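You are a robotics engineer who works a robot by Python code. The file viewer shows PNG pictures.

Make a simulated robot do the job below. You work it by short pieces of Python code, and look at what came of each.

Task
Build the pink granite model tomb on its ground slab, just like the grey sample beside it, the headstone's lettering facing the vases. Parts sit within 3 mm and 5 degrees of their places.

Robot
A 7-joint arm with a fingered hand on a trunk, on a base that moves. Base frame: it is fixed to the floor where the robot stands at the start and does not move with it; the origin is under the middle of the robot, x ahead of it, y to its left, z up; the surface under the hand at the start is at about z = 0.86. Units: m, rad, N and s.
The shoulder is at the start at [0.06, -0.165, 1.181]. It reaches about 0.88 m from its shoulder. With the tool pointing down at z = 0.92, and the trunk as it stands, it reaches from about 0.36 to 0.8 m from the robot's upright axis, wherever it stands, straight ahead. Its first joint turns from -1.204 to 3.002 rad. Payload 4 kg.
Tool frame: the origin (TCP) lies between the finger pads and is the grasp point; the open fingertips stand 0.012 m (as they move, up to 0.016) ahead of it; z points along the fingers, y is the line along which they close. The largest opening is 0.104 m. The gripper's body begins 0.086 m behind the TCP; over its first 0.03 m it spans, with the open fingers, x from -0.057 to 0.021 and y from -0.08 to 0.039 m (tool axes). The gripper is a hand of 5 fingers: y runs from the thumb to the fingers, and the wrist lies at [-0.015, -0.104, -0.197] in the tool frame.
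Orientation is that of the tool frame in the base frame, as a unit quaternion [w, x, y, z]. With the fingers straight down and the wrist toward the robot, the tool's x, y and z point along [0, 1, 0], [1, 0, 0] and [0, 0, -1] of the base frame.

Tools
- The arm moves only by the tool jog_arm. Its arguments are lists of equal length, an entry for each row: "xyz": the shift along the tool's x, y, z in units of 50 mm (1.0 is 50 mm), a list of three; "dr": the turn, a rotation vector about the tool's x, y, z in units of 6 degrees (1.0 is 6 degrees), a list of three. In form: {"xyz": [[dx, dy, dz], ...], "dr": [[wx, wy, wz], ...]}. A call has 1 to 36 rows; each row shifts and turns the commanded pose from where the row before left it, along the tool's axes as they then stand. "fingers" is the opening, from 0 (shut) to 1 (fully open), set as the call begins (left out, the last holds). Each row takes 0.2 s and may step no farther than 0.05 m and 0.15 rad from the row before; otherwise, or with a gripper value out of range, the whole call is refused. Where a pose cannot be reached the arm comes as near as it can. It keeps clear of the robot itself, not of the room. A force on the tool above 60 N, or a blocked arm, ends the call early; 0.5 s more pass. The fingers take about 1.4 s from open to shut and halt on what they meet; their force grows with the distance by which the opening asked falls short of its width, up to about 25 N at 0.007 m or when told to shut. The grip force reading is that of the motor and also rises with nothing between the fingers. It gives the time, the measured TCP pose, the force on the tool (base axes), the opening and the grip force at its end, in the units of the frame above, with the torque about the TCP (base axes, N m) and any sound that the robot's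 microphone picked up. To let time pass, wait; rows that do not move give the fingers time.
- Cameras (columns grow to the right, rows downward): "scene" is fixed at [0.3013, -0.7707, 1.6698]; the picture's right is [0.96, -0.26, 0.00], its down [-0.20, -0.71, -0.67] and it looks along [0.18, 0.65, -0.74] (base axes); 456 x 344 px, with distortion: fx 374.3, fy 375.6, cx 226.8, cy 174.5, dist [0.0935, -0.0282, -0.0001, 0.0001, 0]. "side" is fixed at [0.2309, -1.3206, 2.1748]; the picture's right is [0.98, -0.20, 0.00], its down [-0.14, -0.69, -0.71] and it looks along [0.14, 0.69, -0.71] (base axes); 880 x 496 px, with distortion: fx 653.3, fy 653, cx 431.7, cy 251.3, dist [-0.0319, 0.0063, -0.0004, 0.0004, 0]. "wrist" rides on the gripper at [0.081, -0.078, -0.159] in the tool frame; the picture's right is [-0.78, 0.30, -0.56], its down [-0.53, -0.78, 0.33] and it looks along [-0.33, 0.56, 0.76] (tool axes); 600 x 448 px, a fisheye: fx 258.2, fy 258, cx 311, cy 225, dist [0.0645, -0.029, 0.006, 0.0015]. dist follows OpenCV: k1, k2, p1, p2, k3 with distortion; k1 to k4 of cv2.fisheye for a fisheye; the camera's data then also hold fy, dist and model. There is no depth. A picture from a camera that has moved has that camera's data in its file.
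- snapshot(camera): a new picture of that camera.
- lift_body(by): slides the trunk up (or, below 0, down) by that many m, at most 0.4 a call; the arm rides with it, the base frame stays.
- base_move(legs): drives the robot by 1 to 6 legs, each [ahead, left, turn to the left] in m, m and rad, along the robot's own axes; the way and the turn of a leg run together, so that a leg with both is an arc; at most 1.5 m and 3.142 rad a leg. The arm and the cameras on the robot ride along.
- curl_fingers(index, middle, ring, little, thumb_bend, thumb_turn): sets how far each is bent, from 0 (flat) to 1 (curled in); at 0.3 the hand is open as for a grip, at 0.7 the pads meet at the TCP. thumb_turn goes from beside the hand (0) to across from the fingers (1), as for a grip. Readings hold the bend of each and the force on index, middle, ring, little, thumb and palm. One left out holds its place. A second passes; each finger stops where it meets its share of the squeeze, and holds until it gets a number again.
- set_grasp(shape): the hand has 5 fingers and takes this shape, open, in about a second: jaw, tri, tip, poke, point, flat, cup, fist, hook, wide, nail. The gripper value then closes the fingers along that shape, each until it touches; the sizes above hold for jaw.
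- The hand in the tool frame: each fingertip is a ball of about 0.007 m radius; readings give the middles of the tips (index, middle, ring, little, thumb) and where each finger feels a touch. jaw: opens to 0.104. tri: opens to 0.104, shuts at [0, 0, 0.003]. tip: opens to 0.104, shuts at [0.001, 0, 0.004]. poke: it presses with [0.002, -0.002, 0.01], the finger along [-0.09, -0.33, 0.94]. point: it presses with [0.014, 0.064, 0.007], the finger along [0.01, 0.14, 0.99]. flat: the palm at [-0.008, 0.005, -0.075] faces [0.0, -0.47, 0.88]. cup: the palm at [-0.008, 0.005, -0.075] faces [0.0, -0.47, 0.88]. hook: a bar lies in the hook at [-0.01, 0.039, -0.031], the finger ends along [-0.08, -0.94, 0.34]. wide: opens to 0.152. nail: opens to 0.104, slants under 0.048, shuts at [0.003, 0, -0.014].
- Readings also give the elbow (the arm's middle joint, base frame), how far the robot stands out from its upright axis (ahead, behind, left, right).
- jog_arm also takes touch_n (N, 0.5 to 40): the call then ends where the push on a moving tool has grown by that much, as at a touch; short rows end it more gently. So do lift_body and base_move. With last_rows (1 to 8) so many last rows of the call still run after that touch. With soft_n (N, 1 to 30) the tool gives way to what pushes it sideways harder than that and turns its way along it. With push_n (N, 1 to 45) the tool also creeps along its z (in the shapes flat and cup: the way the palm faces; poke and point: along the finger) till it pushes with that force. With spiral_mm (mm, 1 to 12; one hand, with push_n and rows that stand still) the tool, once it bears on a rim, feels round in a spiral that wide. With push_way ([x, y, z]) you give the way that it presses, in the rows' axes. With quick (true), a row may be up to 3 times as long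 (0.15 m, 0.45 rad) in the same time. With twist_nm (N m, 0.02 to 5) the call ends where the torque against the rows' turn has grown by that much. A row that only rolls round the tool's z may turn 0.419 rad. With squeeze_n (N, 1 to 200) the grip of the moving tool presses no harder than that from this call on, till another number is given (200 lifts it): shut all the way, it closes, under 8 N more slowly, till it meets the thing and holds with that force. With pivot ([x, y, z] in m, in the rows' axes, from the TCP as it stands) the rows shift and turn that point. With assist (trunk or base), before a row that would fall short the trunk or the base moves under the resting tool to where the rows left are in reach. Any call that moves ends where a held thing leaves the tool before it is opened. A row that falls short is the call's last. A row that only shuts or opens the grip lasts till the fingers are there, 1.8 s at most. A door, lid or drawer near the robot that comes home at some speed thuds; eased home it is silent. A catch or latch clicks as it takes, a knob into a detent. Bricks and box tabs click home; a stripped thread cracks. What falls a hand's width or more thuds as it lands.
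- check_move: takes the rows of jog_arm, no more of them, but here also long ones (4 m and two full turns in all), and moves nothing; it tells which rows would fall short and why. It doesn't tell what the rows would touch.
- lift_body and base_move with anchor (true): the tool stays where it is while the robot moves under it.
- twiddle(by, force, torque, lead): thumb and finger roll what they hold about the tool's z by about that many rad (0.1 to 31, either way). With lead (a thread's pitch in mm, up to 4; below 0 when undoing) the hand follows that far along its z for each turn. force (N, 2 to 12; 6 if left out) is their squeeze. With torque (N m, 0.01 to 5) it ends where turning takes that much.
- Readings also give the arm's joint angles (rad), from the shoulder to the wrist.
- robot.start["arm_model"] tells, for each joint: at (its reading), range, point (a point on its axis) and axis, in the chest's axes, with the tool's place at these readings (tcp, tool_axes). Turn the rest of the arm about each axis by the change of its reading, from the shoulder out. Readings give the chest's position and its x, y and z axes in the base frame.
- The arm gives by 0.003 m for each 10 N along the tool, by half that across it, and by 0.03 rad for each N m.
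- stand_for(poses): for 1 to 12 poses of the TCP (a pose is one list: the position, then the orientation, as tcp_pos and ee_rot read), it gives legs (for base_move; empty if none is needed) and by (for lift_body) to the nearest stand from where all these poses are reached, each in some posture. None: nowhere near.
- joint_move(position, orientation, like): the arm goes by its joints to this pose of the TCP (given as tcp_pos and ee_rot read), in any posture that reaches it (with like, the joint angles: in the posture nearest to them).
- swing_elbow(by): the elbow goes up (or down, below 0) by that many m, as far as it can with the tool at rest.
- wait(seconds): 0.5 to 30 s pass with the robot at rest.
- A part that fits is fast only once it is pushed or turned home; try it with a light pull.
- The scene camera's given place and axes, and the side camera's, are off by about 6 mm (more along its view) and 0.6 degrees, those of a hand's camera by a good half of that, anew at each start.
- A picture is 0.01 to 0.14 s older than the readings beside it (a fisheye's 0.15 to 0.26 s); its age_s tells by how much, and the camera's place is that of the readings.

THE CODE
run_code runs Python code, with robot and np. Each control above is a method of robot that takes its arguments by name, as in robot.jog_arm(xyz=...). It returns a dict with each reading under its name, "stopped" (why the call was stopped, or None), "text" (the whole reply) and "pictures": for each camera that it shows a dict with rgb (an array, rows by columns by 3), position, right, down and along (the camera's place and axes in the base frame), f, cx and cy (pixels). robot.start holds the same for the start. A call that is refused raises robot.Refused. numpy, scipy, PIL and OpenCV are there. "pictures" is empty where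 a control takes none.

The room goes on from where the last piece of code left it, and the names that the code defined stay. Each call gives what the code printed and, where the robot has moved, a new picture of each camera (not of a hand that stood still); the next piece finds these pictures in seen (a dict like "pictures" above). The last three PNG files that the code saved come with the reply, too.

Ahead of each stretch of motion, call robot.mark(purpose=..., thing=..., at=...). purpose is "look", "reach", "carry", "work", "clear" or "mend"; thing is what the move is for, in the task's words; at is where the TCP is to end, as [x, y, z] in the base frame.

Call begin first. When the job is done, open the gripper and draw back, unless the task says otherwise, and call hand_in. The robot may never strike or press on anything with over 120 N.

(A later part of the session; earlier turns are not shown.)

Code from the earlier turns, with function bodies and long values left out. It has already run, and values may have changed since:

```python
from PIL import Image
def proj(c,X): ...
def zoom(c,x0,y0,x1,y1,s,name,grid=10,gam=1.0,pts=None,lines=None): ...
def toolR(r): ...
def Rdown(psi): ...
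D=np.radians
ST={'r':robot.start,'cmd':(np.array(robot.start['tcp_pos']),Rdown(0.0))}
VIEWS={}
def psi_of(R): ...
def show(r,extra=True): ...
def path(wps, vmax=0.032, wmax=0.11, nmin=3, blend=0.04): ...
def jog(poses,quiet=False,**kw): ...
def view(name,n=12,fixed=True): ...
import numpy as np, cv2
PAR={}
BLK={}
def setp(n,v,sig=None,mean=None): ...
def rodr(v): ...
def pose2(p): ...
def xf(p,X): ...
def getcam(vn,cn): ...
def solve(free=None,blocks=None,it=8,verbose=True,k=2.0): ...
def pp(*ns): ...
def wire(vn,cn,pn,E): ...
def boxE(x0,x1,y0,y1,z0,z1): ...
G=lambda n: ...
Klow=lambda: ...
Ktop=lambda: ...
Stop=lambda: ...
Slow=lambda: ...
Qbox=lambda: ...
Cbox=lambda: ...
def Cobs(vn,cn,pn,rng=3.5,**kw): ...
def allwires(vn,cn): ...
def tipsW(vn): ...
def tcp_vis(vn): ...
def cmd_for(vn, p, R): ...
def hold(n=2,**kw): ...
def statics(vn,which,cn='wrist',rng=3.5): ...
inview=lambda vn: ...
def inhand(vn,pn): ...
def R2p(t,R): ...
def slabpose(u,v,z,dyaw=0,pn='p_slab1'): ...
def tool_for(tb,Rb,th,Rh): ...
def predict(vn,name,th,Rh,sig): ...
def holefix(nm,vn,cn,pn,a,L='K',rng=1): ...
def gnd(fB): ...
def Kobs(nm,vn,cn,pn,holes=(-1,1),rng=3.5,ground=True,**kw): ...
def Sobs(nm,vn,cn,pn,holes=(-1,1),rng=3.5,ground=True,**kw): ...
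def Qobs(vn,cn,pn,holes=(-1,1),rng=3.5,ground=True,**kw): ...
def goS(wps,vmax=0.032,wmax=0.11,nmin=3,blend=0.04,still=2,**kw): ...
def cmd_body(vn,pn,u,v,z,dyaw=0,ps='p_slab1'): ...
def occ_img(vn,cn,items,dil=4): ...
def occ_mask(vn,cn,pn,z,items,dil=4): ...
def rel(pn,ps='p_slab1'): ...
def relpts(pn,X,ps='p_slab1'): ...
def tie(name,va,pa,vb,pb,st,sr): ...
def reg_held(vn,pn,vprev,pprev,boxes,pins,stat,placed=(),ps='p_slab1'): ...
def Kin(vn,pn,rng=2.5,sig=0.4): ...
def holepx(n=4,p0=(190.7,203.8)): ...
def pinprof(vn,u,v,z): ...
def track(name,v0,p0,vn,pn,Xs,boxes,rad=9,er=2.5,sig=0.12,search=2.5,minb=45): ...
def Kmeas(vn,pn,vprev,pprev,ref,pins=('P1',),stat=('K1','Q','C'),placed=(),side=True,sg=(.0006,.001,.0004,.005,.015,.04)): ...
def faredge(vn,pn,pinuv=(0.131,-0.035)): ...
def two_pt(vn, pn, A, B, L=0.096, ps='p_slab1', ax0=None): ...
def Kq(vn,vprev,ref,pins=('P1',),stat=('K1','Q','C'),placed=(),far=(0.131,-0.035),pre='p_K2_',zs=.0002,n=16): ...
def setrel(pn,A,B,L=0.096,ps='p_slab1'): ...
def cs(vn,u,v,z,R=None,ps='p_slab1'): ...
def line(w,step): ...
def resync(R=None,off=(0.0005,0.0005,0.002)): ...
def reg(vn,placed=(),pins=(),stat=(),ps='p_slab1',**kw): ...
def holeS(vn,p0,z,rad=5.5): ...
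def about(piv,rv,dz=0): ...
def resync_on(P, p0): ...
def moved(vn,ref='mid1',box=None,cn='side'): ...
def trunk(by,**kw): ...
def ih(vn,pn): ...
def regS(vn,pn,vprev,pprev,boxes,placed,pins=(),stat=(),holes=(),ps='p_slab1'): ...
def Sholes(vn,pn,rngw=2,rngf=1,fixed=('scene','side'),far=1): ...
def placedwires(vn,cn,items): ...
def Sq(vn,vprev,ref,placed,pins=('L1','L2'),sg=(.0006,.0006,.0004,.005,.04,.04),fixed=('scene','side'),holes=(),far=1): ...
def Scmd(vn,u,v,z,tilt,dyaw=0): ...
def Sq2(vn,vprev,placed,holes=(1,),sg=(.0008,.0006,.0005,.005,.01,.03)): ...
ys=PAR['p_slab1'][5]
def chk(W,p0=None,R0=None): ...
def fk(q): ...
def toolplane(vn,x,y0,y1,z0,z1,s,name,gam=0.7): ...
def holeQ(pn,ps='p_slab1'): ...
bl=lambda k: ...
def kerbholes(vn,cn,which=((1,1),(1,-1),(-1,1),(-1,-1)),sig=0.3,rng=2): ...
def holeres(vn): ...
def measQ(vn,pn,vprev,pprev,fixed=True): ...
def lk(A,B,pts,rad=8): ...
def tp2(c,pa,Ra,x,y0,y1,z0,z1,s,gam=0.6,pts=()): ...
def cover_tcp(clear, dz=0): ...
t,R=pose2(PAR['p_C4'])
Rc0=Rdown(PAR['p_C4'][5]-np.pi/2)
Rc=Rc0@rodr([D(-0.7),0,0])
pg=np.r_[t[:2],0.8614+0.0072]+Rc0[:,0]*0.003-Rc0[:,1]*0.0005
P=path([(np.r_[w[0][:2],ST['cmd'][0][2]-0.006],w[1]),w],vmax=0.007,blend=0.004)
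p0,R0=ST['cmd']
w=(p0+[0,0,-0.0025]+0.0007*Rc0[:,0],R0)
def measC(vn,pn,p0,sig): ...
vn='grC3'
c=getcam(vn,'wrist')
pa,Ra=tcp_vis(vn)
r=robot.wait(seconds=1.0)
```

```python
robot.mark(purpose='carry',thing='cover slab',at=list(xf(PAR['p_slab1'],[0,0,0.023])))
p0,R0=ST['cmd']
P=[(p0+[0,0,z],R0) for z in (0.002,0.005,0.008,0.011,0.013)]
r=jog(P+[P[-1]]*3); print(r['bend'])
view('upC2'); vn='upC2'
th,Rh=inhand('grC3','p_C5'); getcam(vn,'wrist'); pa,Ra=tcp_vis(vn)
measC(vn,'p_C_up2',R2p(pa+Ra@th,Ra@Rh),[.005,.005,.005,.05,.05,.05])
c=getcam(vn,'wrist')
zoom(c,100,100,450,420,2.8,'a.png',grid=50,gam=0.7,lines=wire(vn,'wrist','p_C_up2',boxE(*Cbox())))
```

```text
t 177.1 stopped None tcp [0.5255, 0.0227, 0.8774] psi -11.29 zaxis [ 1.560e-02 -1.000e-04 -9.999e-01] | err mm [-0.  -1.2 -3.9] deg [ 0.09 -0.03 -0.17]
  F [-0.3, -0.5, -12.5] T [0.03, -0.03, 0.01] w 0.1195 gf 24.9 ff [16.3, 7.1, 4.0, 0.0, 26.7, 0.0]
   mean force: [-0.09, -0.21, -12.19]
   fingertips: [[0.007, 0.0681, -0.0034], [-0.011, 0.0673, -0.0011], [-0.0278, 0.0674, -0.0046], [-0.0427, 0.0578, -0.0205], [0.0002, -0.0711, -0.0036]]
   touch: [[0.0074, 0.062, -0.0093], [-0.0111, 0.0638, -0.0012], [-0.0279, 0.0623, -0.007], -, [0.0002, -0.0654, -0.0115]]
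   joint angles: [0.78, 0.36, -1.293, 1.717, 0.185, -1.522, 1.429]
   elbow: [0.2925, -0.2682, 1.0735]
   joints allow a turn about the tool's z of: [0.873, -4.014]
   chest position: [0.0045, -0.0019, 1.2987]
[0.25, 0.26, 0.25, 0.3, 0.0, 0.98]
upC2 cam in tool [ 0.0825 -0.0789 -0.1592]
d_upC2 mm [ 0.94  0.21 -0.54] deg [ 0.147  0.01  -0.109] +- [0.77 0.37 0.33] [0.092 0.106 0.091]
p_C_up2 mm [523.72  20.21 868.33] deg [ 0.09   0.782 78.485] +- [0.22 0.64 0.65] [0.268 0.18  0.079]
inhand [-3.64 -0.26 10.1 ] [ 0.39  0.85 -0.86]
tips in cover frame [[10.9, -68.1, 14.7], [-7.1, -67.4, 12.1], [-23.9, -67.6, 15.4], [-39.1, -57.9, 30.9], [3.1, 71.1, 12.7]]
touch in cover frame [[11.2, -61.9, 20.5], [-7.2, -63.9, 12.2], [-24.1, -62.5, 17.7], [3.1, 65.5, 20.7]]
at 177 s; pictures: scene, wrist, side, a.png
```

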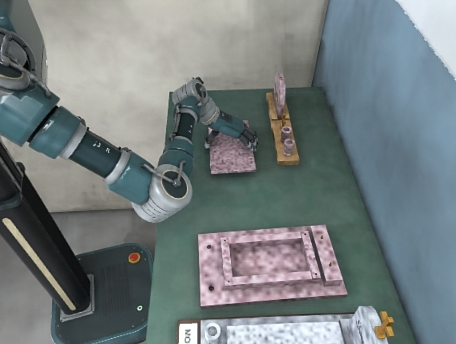

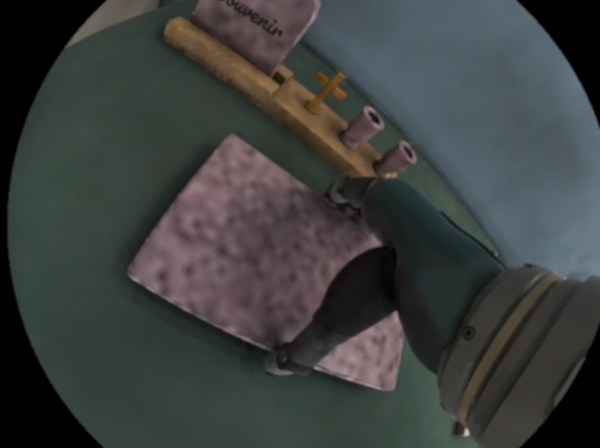

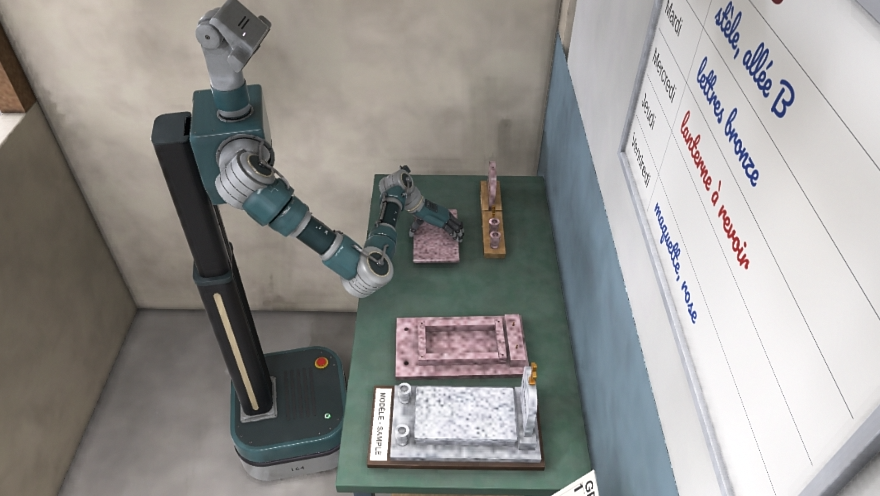

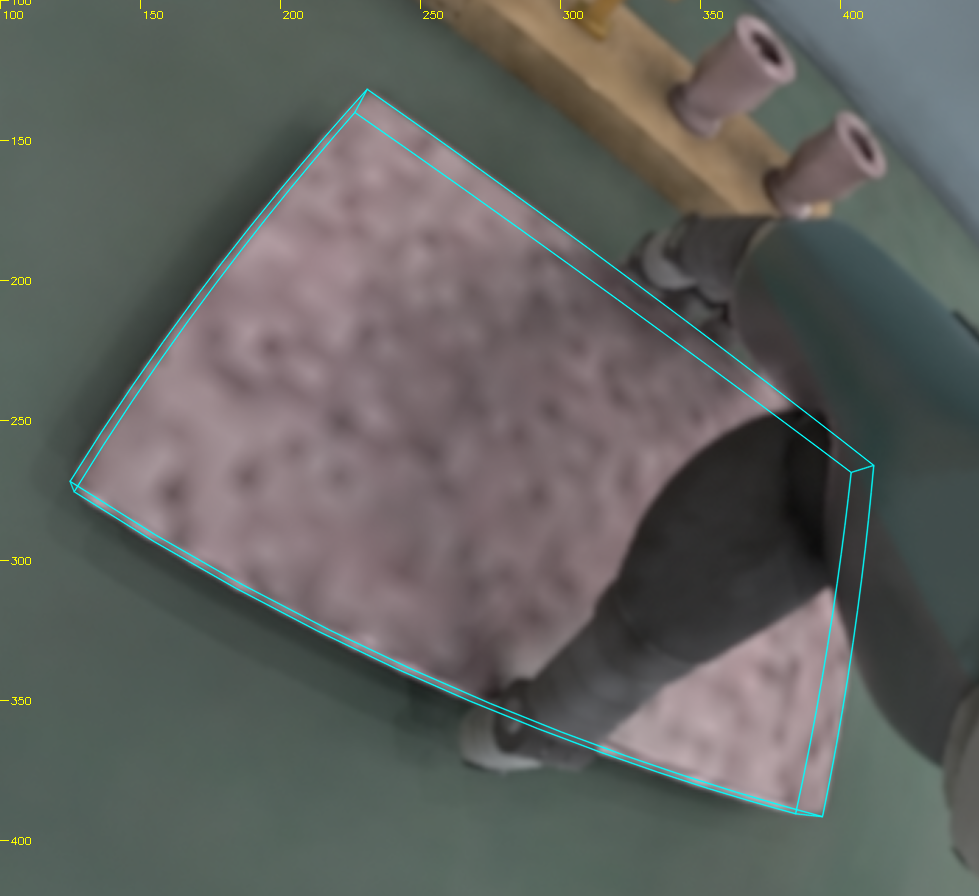

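```python
r=robot.wait(seconds=1.5); ST['r']=r; show(r)
view('upC3')
def ihtrack(va_,pa_,vb_,verbose=True):
    # in-hand motion of the cover's top between two wrist pictures
    c=getcam(va_,'wrist'); t,R=pose2(PAR[pa_]); pa,Ra=tcp_vis(va_)
    X=np.array([[x,y,G('C')[3]] for x in(0.09,0.065,0.04,0.015,-0.01) for y in(-0.048,-0.024,0,0.024,0.048)]+[[-0.075,0.052,G('C')[3]],[-0.09,0.045,G('C')[3]]])
    X=X[~((X[:,0]<0)&(X[:,0]>-0.02)&(np.abs(X[:,1])>0.03))]
    q=proj(c,t+X@R.T); d=lk(VIEWS[va_]['wrist']['rgb'],VIEWS[vb_]['wrist']['rgb'],q,8); ok=d[:,2]<0.25
    from scipy.optimize import least_squares
    Xt=(t+X@R.T-pa)@Ra; ct=(t+R@[0,0,G('C')[3]]-pa)@Ra
    def f(p): return ((proj(c,pa+((Xt-ct)@rodr(p[3:]).T+ct+p[:3])@Ra.T)-q-d[:,:2])[ok]).ravel()
    o=least_squares(f,np.zeros(6),loss='soft_l1',f_scale=0.2,x_scale=[.001]*3+[.01]*3)
    if verbose: print(va_,'->',vb_,'n',ok.sum(),'mm',(o.x[:3]*1000).round(2),'deg',np.degrees(o.x[3:]).round(2),'rms',np.sqrt((o.fun**2).mean()).round(2))
    return o.x,ct
ihtrack('grC3','p_C5','upC2'); ihtrack('grC3','p_C5','upC3'); ihtrack('upC2','p_C_up2','upC3');
```

```text
t 178.6 stopped None tcp [0.5307, 0.0238, 0.8914] psi -11.36 zaxis [ 0.0096  0.0104 -0.9999] | err mm [ 5.2 -0.1 10.1] deg [ 0.69  0.32 -0.24]
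  F [9.1, -1.4, 12.1] T [0.21, 0.86, 0.06] w 0.1054 gf 16.5 ff [12.9, 3.7, 0.0, 0.0, 14.3, 0.1]
   mean force: [1.76, -0.27, -5.31]
   fingertips: [[0.0062, 0.0548, 0.0041], [-0.011, 0.0549, 0.0039], [-0.0269, 0.0624, -0.0033], [-0.0424, 0.0514, -0.0169], [-0.0033, -0.0497, 0.0018]]
   touch: [[0.0066, 0.0481, -0.0016], [-0.0111, 0.0492, 0.0043], -, -, [0.0002, -0.0564, 0.0103]]
   joint angles: [0.799, 0.358, -1.271, 1.721, 0.215, -1.532, 1.412]
   elbow: [0.299, -0.266, 1.0789]
   chest position: [0.0031, -0.003, 1.2996]
upC3 cam in tool [ 0.0819 -0.0785 -0.1582]
grC3 -> upC2 n 25 mm [ 0.36 -0.96  1.53] deg [ 0.05 -0.47  0.34] rms 0.52
grC3 -> upC3 n 7 mm [-1.89  3.13  6.03] deg [ 9.27 -8.47  1.59] rms 10.14
upC2 -> upC3 n 6 mm [ 1.02 -4.48 -5.9 ] deg [ 27.56 -14.1    2.63] rms 11.32
at 179 s; pictures: scene, wrist, side
```

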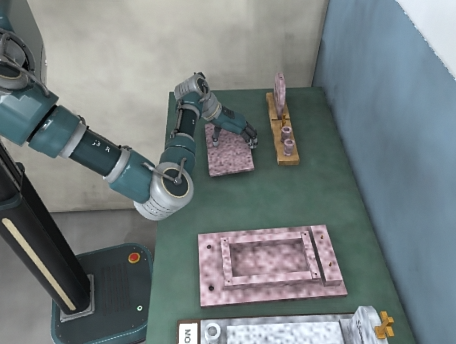

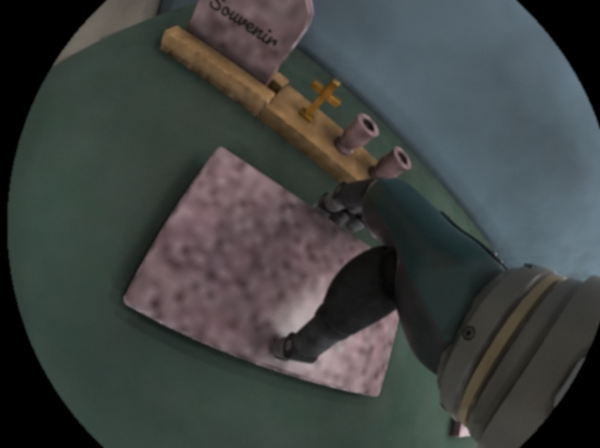

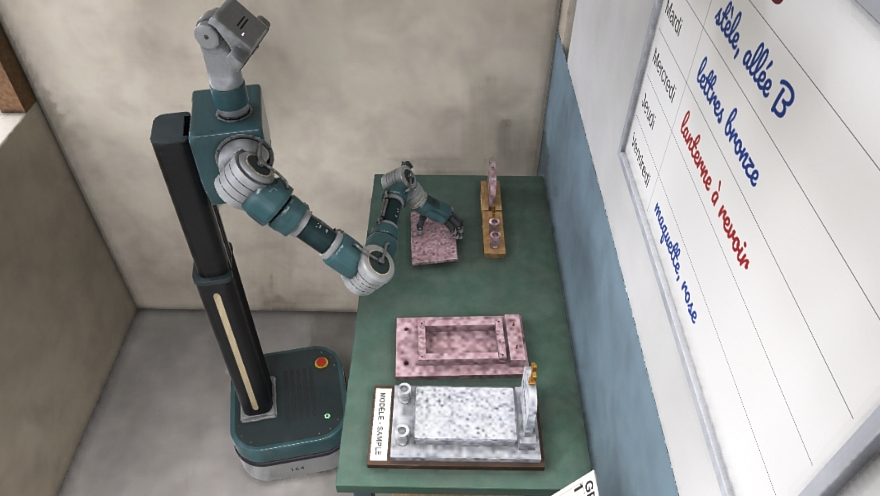

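```python
view('upC4'); vn='upC4'; r=ST['r']
getcam(vn,'wrist')
measC(vn,'p_C6',[0.518,0.02,0.865,D(-4),0,D(80)],[.01,.01,.01,.1,.1,.1])
for it in range(2):
    Cobs(vn,'wrist','p_C6',rng=6),[Cobs(vn,cn,'p_C6',rng=3) for cn in('scene','side')]; solve(free=['d_'+vn,'p_C6'],blocks=inview(vn),verbose=False)
pp('p_C6')
c=getcam(vn,'wrist')
zoom(c,100,100,450,420,2.8,'a.png',grid=50,gam=0.7,lines=wire(vn,'wrist','p_C6',boxE(*Cbox())))
zoom(getcam(vn,'scene'),190,110,290,190,9,'b.png',gam=0.7,lines=wire(vn,'scene','p_C6',boxE(*Cbox())))
zoom(getcam(vn,'side'),395,195,485,275,10,'c.png',gam=0.7)
```

```text
upC4 cam in tool [ 0.0819 -0.0785 -0.1582]
d_upC4 mm [-0.12  3.37 -0.36] deg [-0.044  0.003 -0.244] +- [0.79 0.36 0.35] [0.096 0.105 0.091]
p_C6 mm [517.57  20.4  868.55] deg [-6.3210e+00 -1.9000e-02  8.0449e+01] +- [0.18 0.67 0.65] [0.207 0.128 0.076]
inhand [-5.19 -8.73 20.99] [-1.69  0.52  6.04]
tips in cover frame [[9.4, -65.3, 10.2], [-7.8, -64.9, 10.2], [-24.0, -72.6, 16.5], [-39.3, -62.6, 31.1], [2.9, 38.6, 23.4]]
touch in cover frame [[9.9, -59.2, 16.5], [-7.8, -59.2, 10.4], [6.7, 46.1, 15.7]]
p_C6 mm [517.57  20.4  868.55] deg [-6.3190e+00 -2.0000e-02  8.0448e+01] +- [0.18 0.67 0.65] [0.207 0.128 0.076]
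at 179 s; pictures: a.png, b.png, c.png
```

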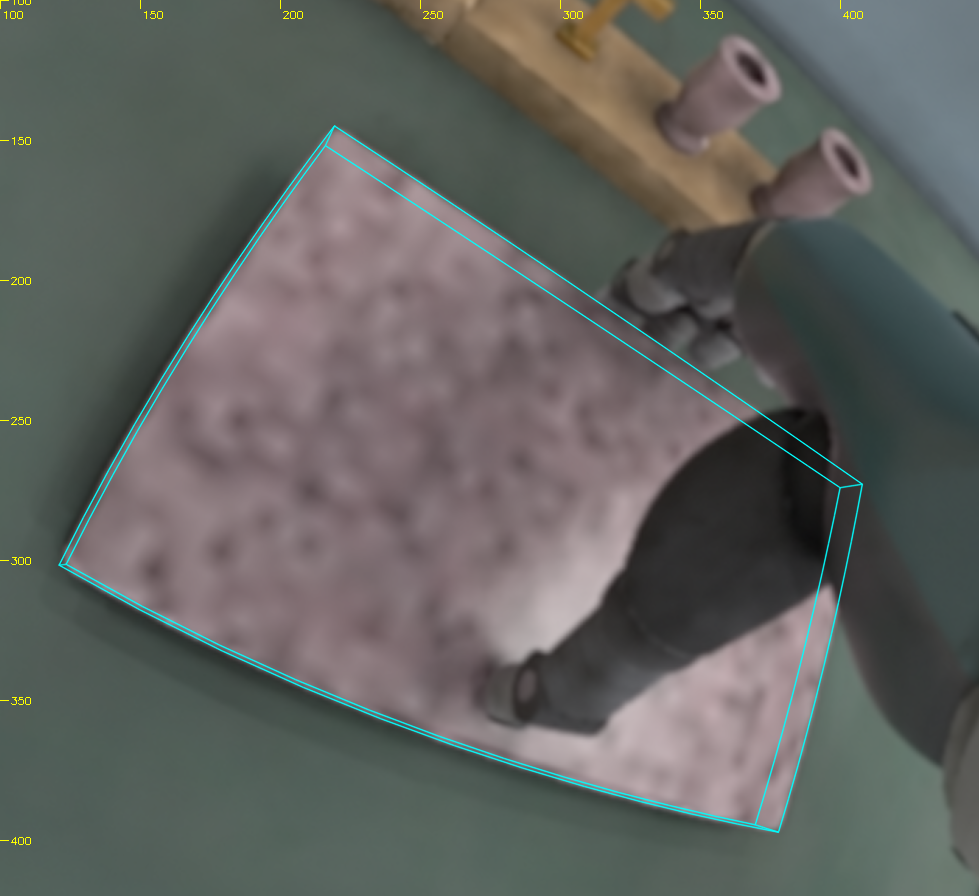

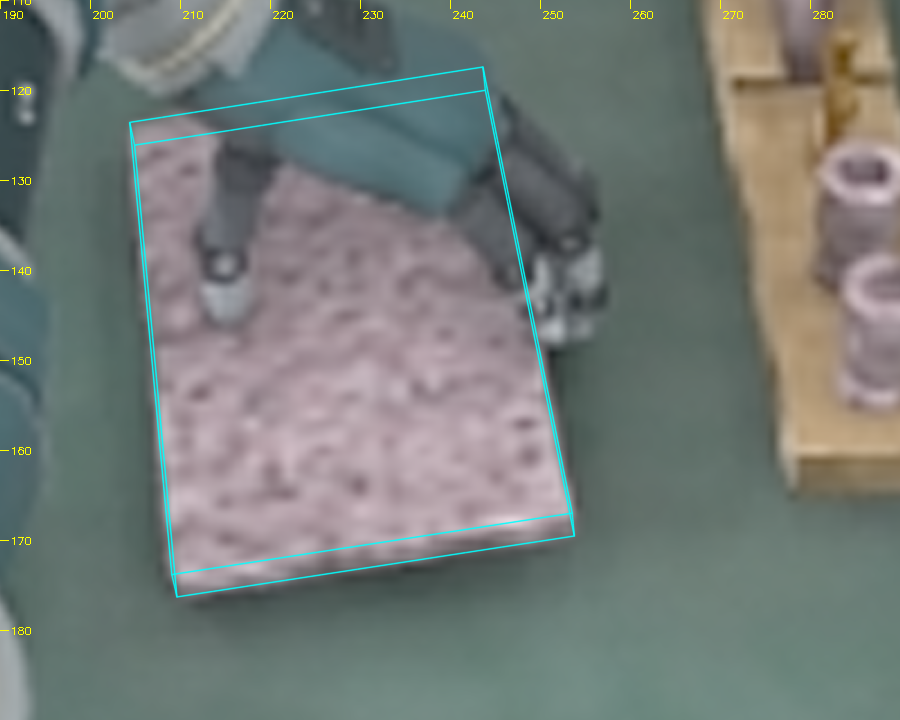

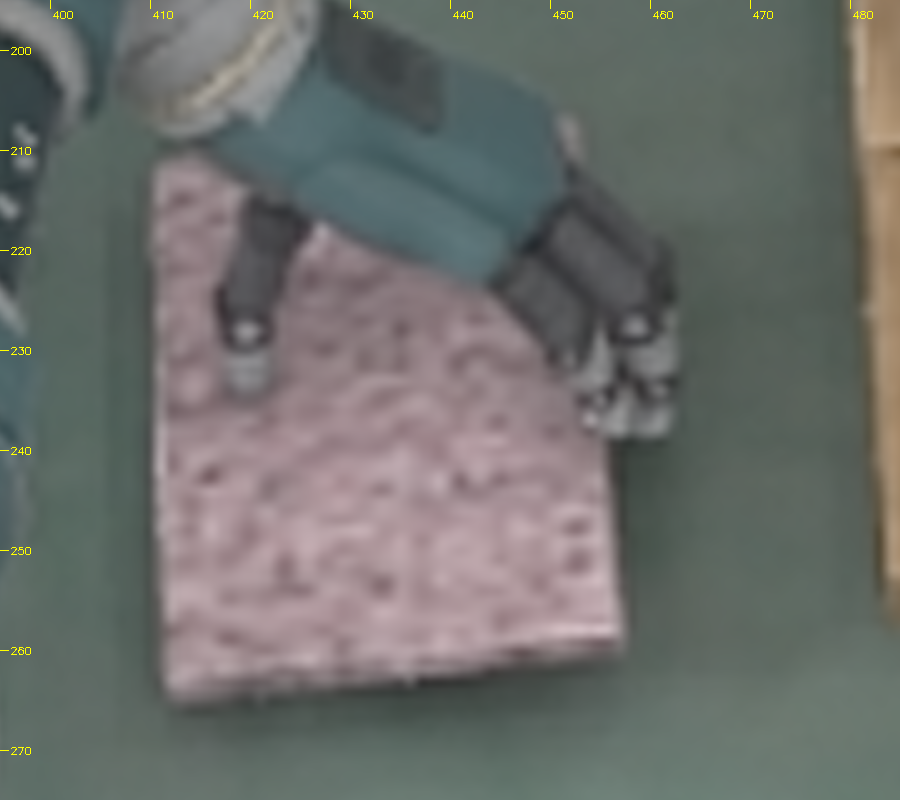

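```python
robot.mark(purpose='mend',thing='cover slab',at=list(ST['cmd'][0]))
r=hold(5,fingers=1.0)
view('relC'); vn='relC'
measC(vn,'p_C7',[0.5205,0.02,0.8614,0,0,D(80.4)],[.01,.01,.0002,.002,.002,.1])
c=getcam(vn,'wrist')
zoom(c,100,100,450,420,2.8,'a.png',grid=50,gam=0.7,lines=wire(vn,'wrist','p_C7',boxE(*Cbox())))
print(rel('p_C7')*[1000,1000,1000,57.3,57.3,57.3])
```

```text
t 181.8 stopped None tcp [0.5317, 0.0255, 0.8939] psi -11.29 zaxis [ 0.0073  0.0163 -0.9998] | err mm [ 6.2  1.6 12.6] deg [ 1.03  0.45 -0.17]
  F [-0.2, -0.3, 0.6] T [0.0, 0.02, -0.03] w 0.1513 gf 0.0 ff [0.0, 0.0, 0.0, 0.1, 0.0, 0.0]
   mean force: [0.19, -0.08, 0.37]
   fingertips: [[0.0058, 0.0814, -0.0137], [-0.0109, 0.0825, -0.0133], [-0.0275, 0.0834, -0.0166], [-0.0465, 0.0781, -0.0384], [0.0009, -0.0838, -0.0156]]
   joint angles: [0.801, 0.356, -1.264, 1.724, 0.223, -1.534, 1.407]
   elbow: [0.3014, -0.2665, 1.0774]
   joints allow a turn about the tool's z of: [1.745, -4.014]
   chest position: [0.0034, -0.0021, 1.2983]
relC cam in tool [ 0.0813 -0.08   -0.1605]
d_relC mm [-0.86 -0.23  0.08] deg [ 0.014 -0.062  0.023] +- [0.59 0.74 0.55] [0.109 0.103 0.111]
p_C7 mm [520.91  22.42 861.46] deg [2.000e-03 2.000e-02 8.047e+01] +- [9.86 1.7  0.19] [0.107 0.103 0.148]
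inhand [-7.55 -8.36 33.08] [-1.66  1.22 -0.29]
tips in cover frame [[9.7, -89.9, 47.5], [-7.0, -90.5, 46.7], [-23.7, -90.9, 49.7], [-43.0, -84.9, 71.0], [9.6, 75.4, 48.5]]
[-5.40797703e+01  3.92420292e+02 -1.56705232e+01  6.03640615e-03
  1.96146627e-02  9.07818705e+01]
at 182 s; pictures: scene, wrist, side, a.png
```

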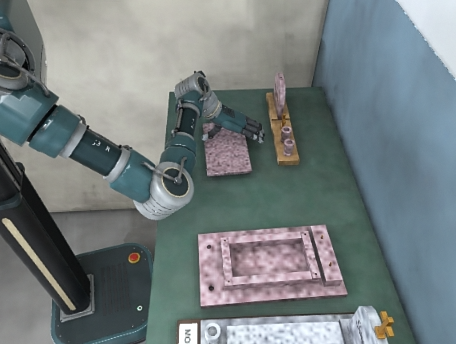

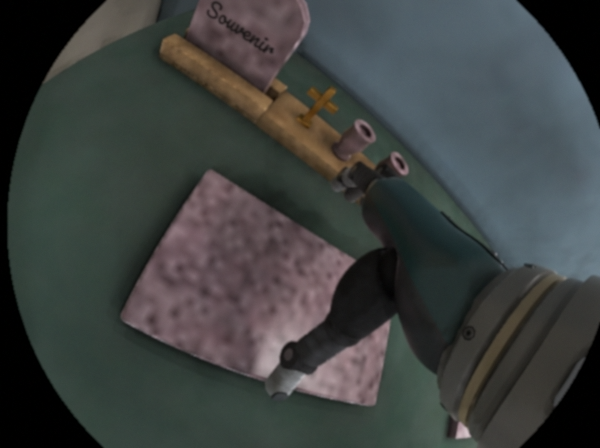

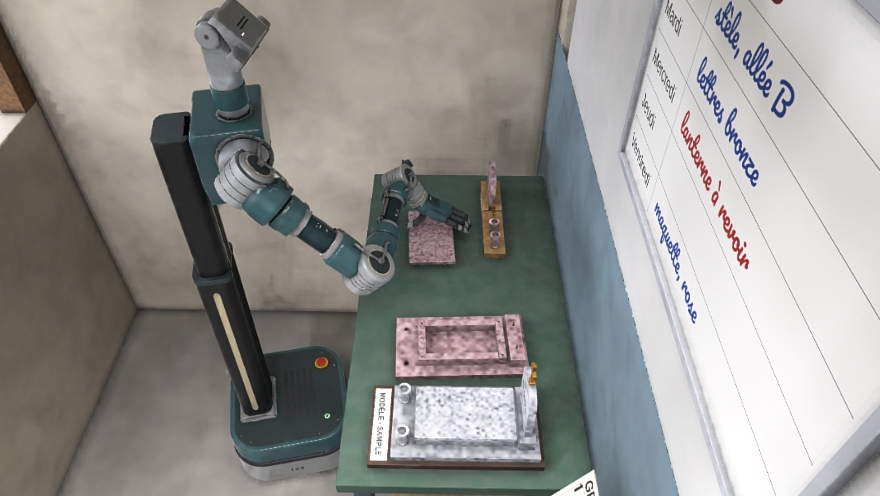

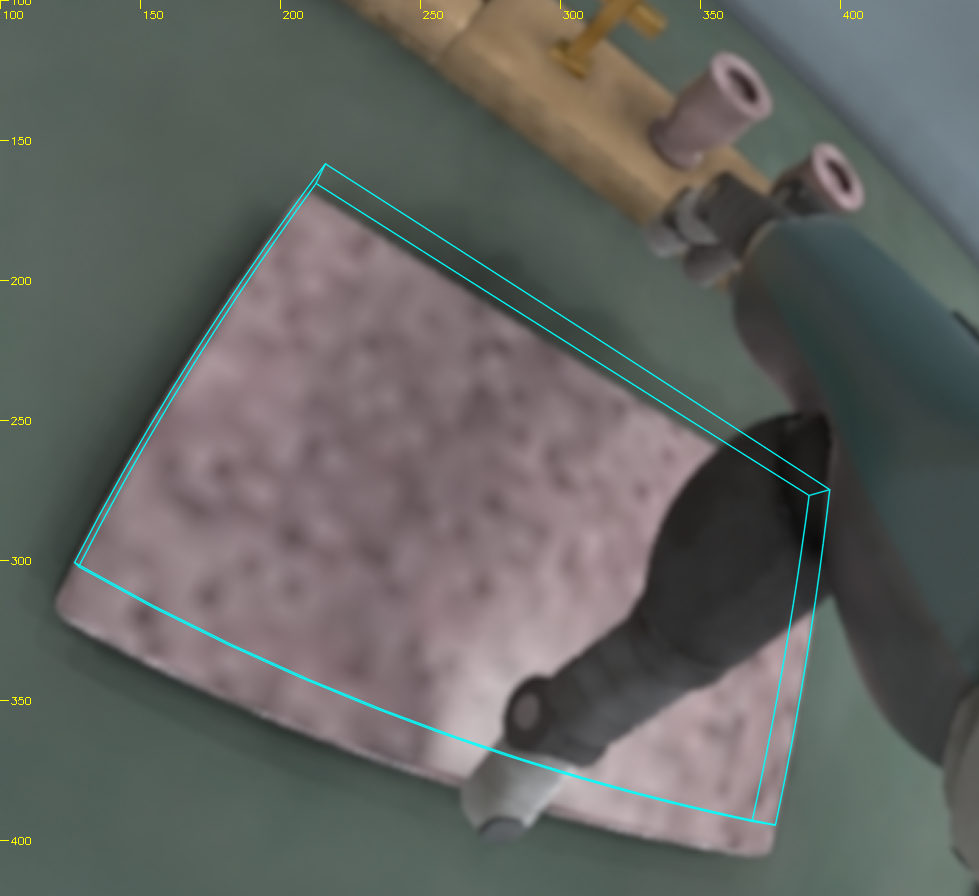

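```python
for k in [k for k in BLK if inview(vn)(k)]: BLK.pop(k)
measC(vn,'p_C7',[0.509,0.024,0.8614,0,0,D(80.4)],[.01,.01,.0002,.002,.002,.1])
c=getcam(vn,'wrist')
zoom(c,100,100,450,420,2.8,'a.png',grid=50,gam=0.7,lines=wire(vn,'wrist','p_C7',boxE(*Cbox())))
print(rel('p_C7')*[1000,1000,1000,57.3,57.3,57.3])
ts,Rs=pose2(PAR['p_slab1']); ZT=0.8614; BX=0.0855
def cpose(P,Xc,yaw,lam):
    # cover pose with its point Xc at world P; leading end (-x) raised by lam
    R=rodr([0,0,yaw])@rodr([0,lam,0]); return np.array(P)-R@np.array(Xc),R
th0=np.array([0.068,0.0005,0.008]); Rh0=np.array([[1,0,0],[0,-1,0],[0,0,-1.]])
def tp_(cp,th=th0,Rh=Rh0): return tool_for(cp[0],cp[1],th,Rh)
t7,R7=pose2(PAR['p_C7']); y7=PAR['p_C7'][5]; y90=ys+np.pi/2
S=lambda u,v,z: xf(PAR['p_slab1'],[u,v,z])
te0=t7+R7@[BX,0,0]
CP=[(t7,R7),cpose(te0,[BX,0,0],y7,D(4)),cpose(S(-0.02,0.27,-0.0157),[BX,0,0],y90,D(22)),cpose(S(-0.008,0.141,-0.0157),[BX,0,0],y90,D(26)),cpose(S(-0.008,0.06,0.024),[-0.005,0,0],y90,D(2.5))]
CP+=[cpose(S(-0.008,v,0.024+0.003),[0,0,0],y90+D(b),D(2.5)) for v,b in((0.02,20),(0,45),(0,70),(0,90))]+[cpose(S(0,0,0.014),[0,0,0],y90+D(90),0)]
W=[tp_(x) for x in CP]
for w in W: print(w[0].round(4),round(psi_of(w[1]),1),w[1][:,2].round(2))
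print(chk(W))
```

```text
d_relC mm [-1.08 -0.67  0.56] deg [ 0.007 -0.024 -0.092] +- [0.46 0.35 0.2 ] [0.084 0.091 0.078]
p_C7 mm [509.8   24.24 861.56] deg [-5.2000e-02 -4.5000e-02  8.0653e+01] +- [0.13 0.37 0.19] [0.096 0.081 0.074]
inhand [ -7.9  -20.18  32.69] [-1.77  1.06 -0.22]
tips in cover frame [[9.7, -101.8, 47.0], [-7.0, -102.4, 46.3], [-23.7, -102.7, 49.3], [-42.9, -96.8, 70.7], [9.9, 63.5, 48.2]]
[-6.53402661e+01  3.92228303e+02 -1.55653366e+01 -4.78097041e-02
 -4.54137323e-02  9.09646141e+01]
[ 0.4983 -0.0428  0.8695] -9.3 [ 0.  0. -1.]
[ 0.4984 -0.0419  0.8803] -9.3 [-0.01 -0.07 -1.  ]
[ 0.5071 -0.2411  0.9263] -10.3 [-0.07 -0.37 -0.93]
[ 0.4967 -0.3654  0.9359] -10.3 [-0.08 -0.43 -0.9 ]
[ 0.4951 -0.3744  0.9119] -10.3 [-0.01 -0.04 -1.  ]
[ 0.5105 -0.4189  0.9151] 9.7 [ 0.01 -0.04 -1.  ]
[ 0.5341 -0.4278  0.9151] 34.7 [ 0.02 -0.04 -1.  ]
[ 0.5541 -0.4065  0.9151] 59.7 [ 0.04 -0.02 -1.  ]
[ 0.5625 -0.3845  0.9151] 79.7 [ 0.04 -0.01 -1.  ]
[ 0.5707 -0.386   0.8991] 79.7 [ 0.  0. -1.]
every row is in reach
at 182 s; pictures: scene, wrist, side, a.png
```

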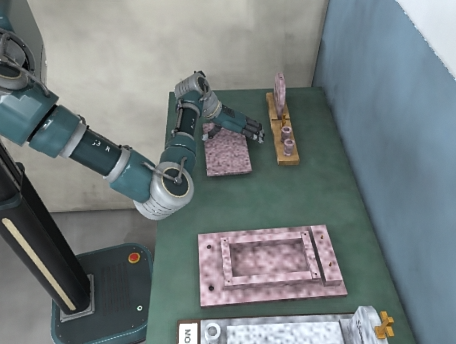

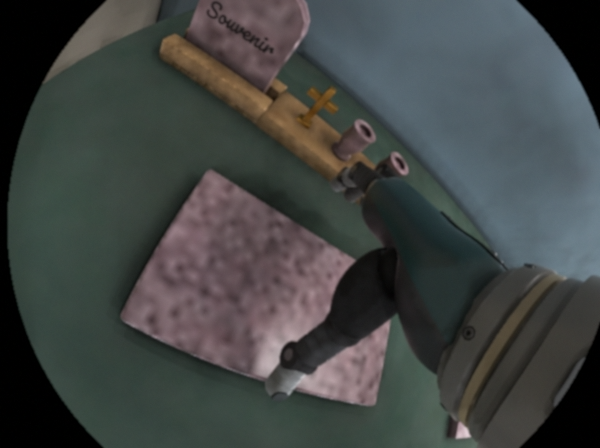

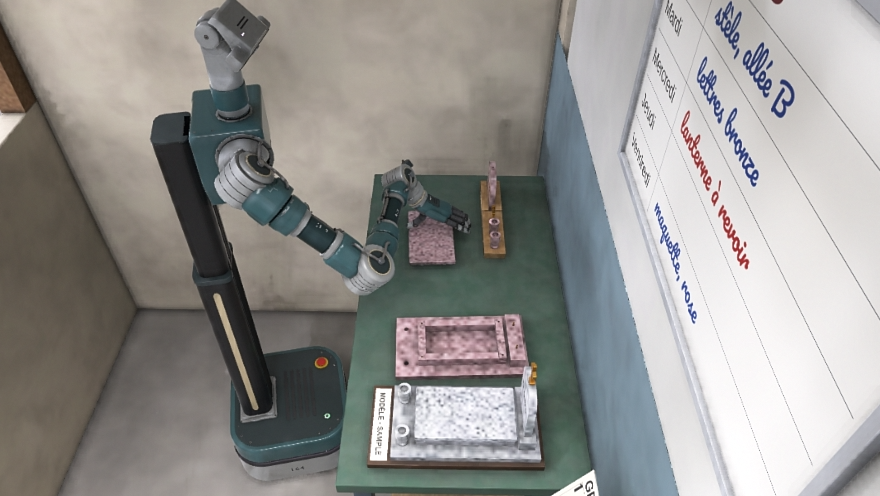

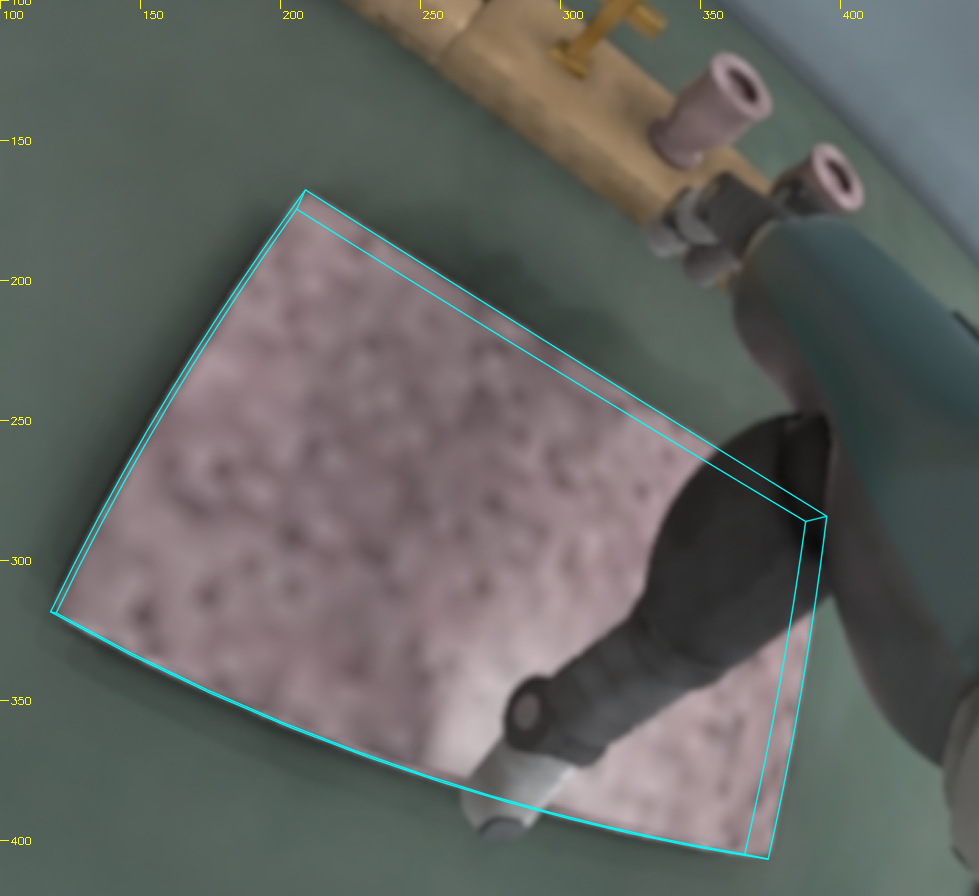

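```python
Rc0=Rdown(y7-np.pi/2); Rc=Rc0@rodr([D(-1.0),0,0])
pg=t7+R7@[-0.068,0.0005,0]; pg[2]=ZT+0.0065
w=cmd_for('lowC3',pg,Rc); print(w[0],(w[0]-ST['cmd'][0])*1000)
robot.mark(purpose='reach',thing='cover slab',at=list(pg))
P=path([(np.r_[w[0][:2],ST['cmd'][0][2]],w[1]),w],vmax=0.02,blend=0.012)
r=jog(P+[w]*3)
view('lowC4'); vn='lowC4'
for it in range(2):
    Cobs(vn,'wrist','p_C7',rng=6 if it==0 else 3); solve(free=['d_'+vn],blocks=inview(vn),verbose=False)
pp('d_'+vn); pa,Ra=tcp_vis(vn); print('tcp vis',pa.round(4),psi_of(Ra),(pa-pg)*1000); ih(vn,'p_C7')
print('tips in cover frame',((pa+np.array(r['fingertips'])@Ra.T-t7)@R7*1000).round(1).tolist())
c=getcam(vn,'wrist')
zoom(c,40,40,450,420,2.4,'a.png',grid=50,gam=0.7,lines=wire(vn,'wrist','p_C7',boxE(*Cbox())))
```

```text
[ 0.49998085 -0.04310265  0.86842213] [-25.52889946 -67.01471069 -12.84238349]
t 183.9 stopped None tcp [0.4994, -0.0432, 0.8678] psi -9.49 zaxis [ 0.0164 -0.007  -0.9998] | err mm [-0.6 -0.1 -0.6] deg [-0.21  0.07 -0.13]
  F [0.3, -0.7, -0.4] T [-0.03, 0.0, 0.0] w 0.1513 gf 0.1 ff [0.0, 0.0, 0.0, 0.0, 0.0, 0.0]
   mean force: [0.27, -0.09, 0.14]
   fingertips: [[0.0058, 0.0814, -0.0137], [-0.0109, 0.0825, -0.0133], [-0.0275, 0.0834, -0.0166], [-0.0465, 0.0781, -0.0384], [0.0009, -0.0838, -0.0156]]
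   joint angles: [0.719, 0.564, -1.288, 1.873, 0.182, -1.45, 1.412]
   elbow: [0.2602, -0.3307, 1.0804]
   joints allow a turn about the tool's z of: [0.873, -4.189]
   chest position: [0.0026, -0.0029, 1.3001]
lowC4 cam in tool [ 0.0819 -0.0778 -0.1586]
d_lowC4 mm [-1.01 -0.38 -2.03] deg [ 0.049 -0.058 -0.048] +- [0.28 0.2  0.1 ] [0.055 0.07  0.039]
tcp vis [ 0.4991 -0.0405  0.8685] -9.368740561716676 [0.84122688 2.30986502 0.62527567]
inhand [65.62 -0.1   6.65] [-0.02 -0.32 -0.95]
tips in cover frame [[-59.7, -81.1, 22.0], [-76.4, -82.2, 21.7], [-93.0, -83.1, 25.1], [-111.9, -77.4, 47.0], [-64.6, 84.1, 21.2]]
at 184 s; pictures: scene, wrist, side, a.png
```

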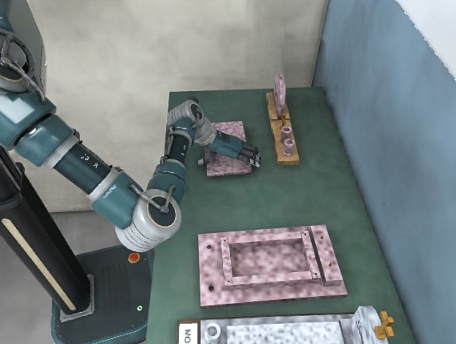

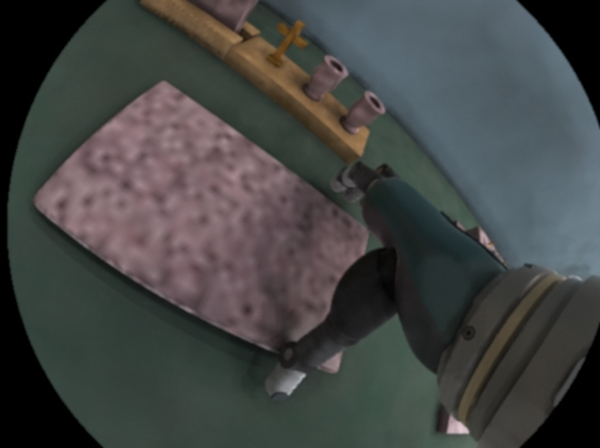

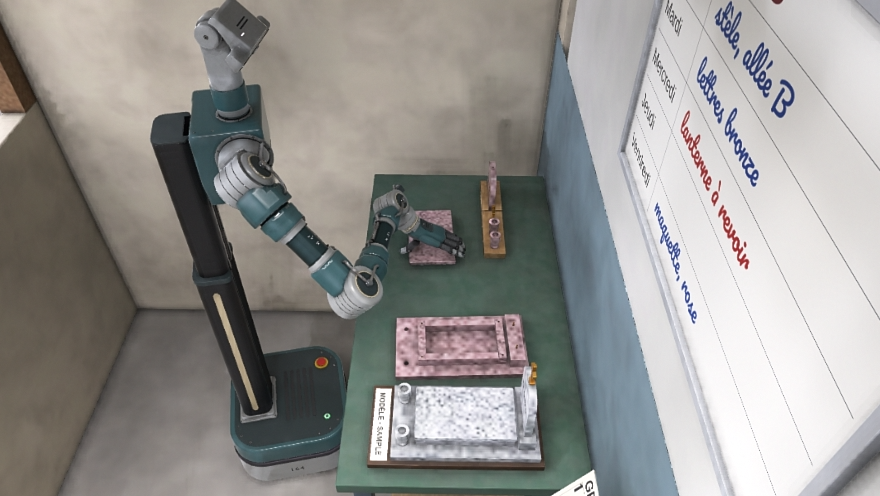

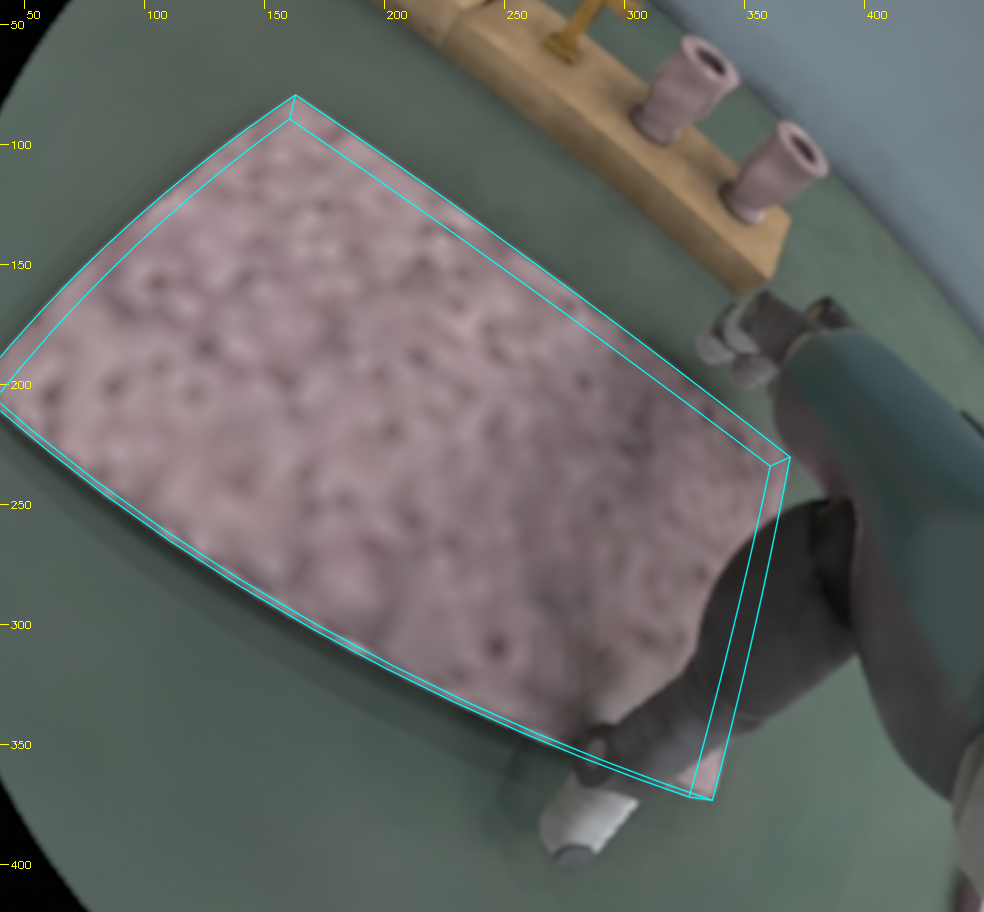

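```python
r=hold(2,fingers=0.675,quiet=True)
r=robot.wait(seconds=1.5); ST['r']=r; show(r); print(r['bend'])
view('grC5'); measC('grC5','p_C8',PAR['p_C7'],[.005,.005,.0002,.002,.002,.05])
```

```text
t 186.9 stopped None tcp [0.4998, -0.0422, 0.8703] psi -9.24 zaxis [ 0.018  -0.0057 -0.9998] | err mm [-0.2  0.9  1.9] deg [-0.14 -0.02  0.12]
  F [-2.4, -0.3, 5.0] T [0.13, 0.1, 0.08] w 0.1214 gf 23.5 ff [16.4, 7.2, 3.2, 0.0, 28.1, 0.0]
   mean force: [-2.21, -0.69, 5.01]
   fingertips: [[0.0059, 0.069, -0.0032], [-0.0109, 0.0681, -0.0006], [-0.0269, 0.0678, -0.0046], [-0.0434, 0.0564, -0.0188], [-0.0005, -0.0705, -0.0046]]
   touch: [[0.0068, 0.0627, -0.0101], [-0.0104, 0.0635, -0.0002], [-0.0268, 0.0628, -0.0068], -, [-0.0005, -0.0653, -0.0126]]
   joint angles: [0.721, 0.565, -1.286, 1.876, 0.187, -1.449, 1.408]
   elbow: [0.2606, -0.3302, 1.0815]
   chest position: [0.0013, -0.0036, 1.2991]
[0.24, 0.25, 0.24, 0.3, 0.0, 0.98]
grC5 cam in tool [ 0.0822 -0.0763 -0.1589]
d_grC5 mm [-0.88  0.96 -2.37] deg [-0.133 -0.004  0.148] +- [0.42 0.32 0.19] [0.081 0.089 0.082]
p_C8 mm [510.17  24.12 861.58] deg [-6.000e-03 -3.500e-02  8.039e+01] +- [0.16 0.29 0.19] [0.086 0.076 0.083]
inhand [65.09  0.37  9.22] [ 0.17 -0.14 -0.96]
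tips in cover frame [[-59.0, -68.6, 13.7], [-75.8, -67.8, 11.1], [-91.8, -67.5, 15.2], [-108.3, -55.9, 29.2], [-65.8, 70.9, 12.8]]
touch in cover frame [[-58.1, -62.2, 20.5], [-75.3, -63.2, 10.7], [-91.7, -62.4, 17.3], [-65.7, 65.8, 20.9]]
at 187 s; pictures: scene, wrist, side
```

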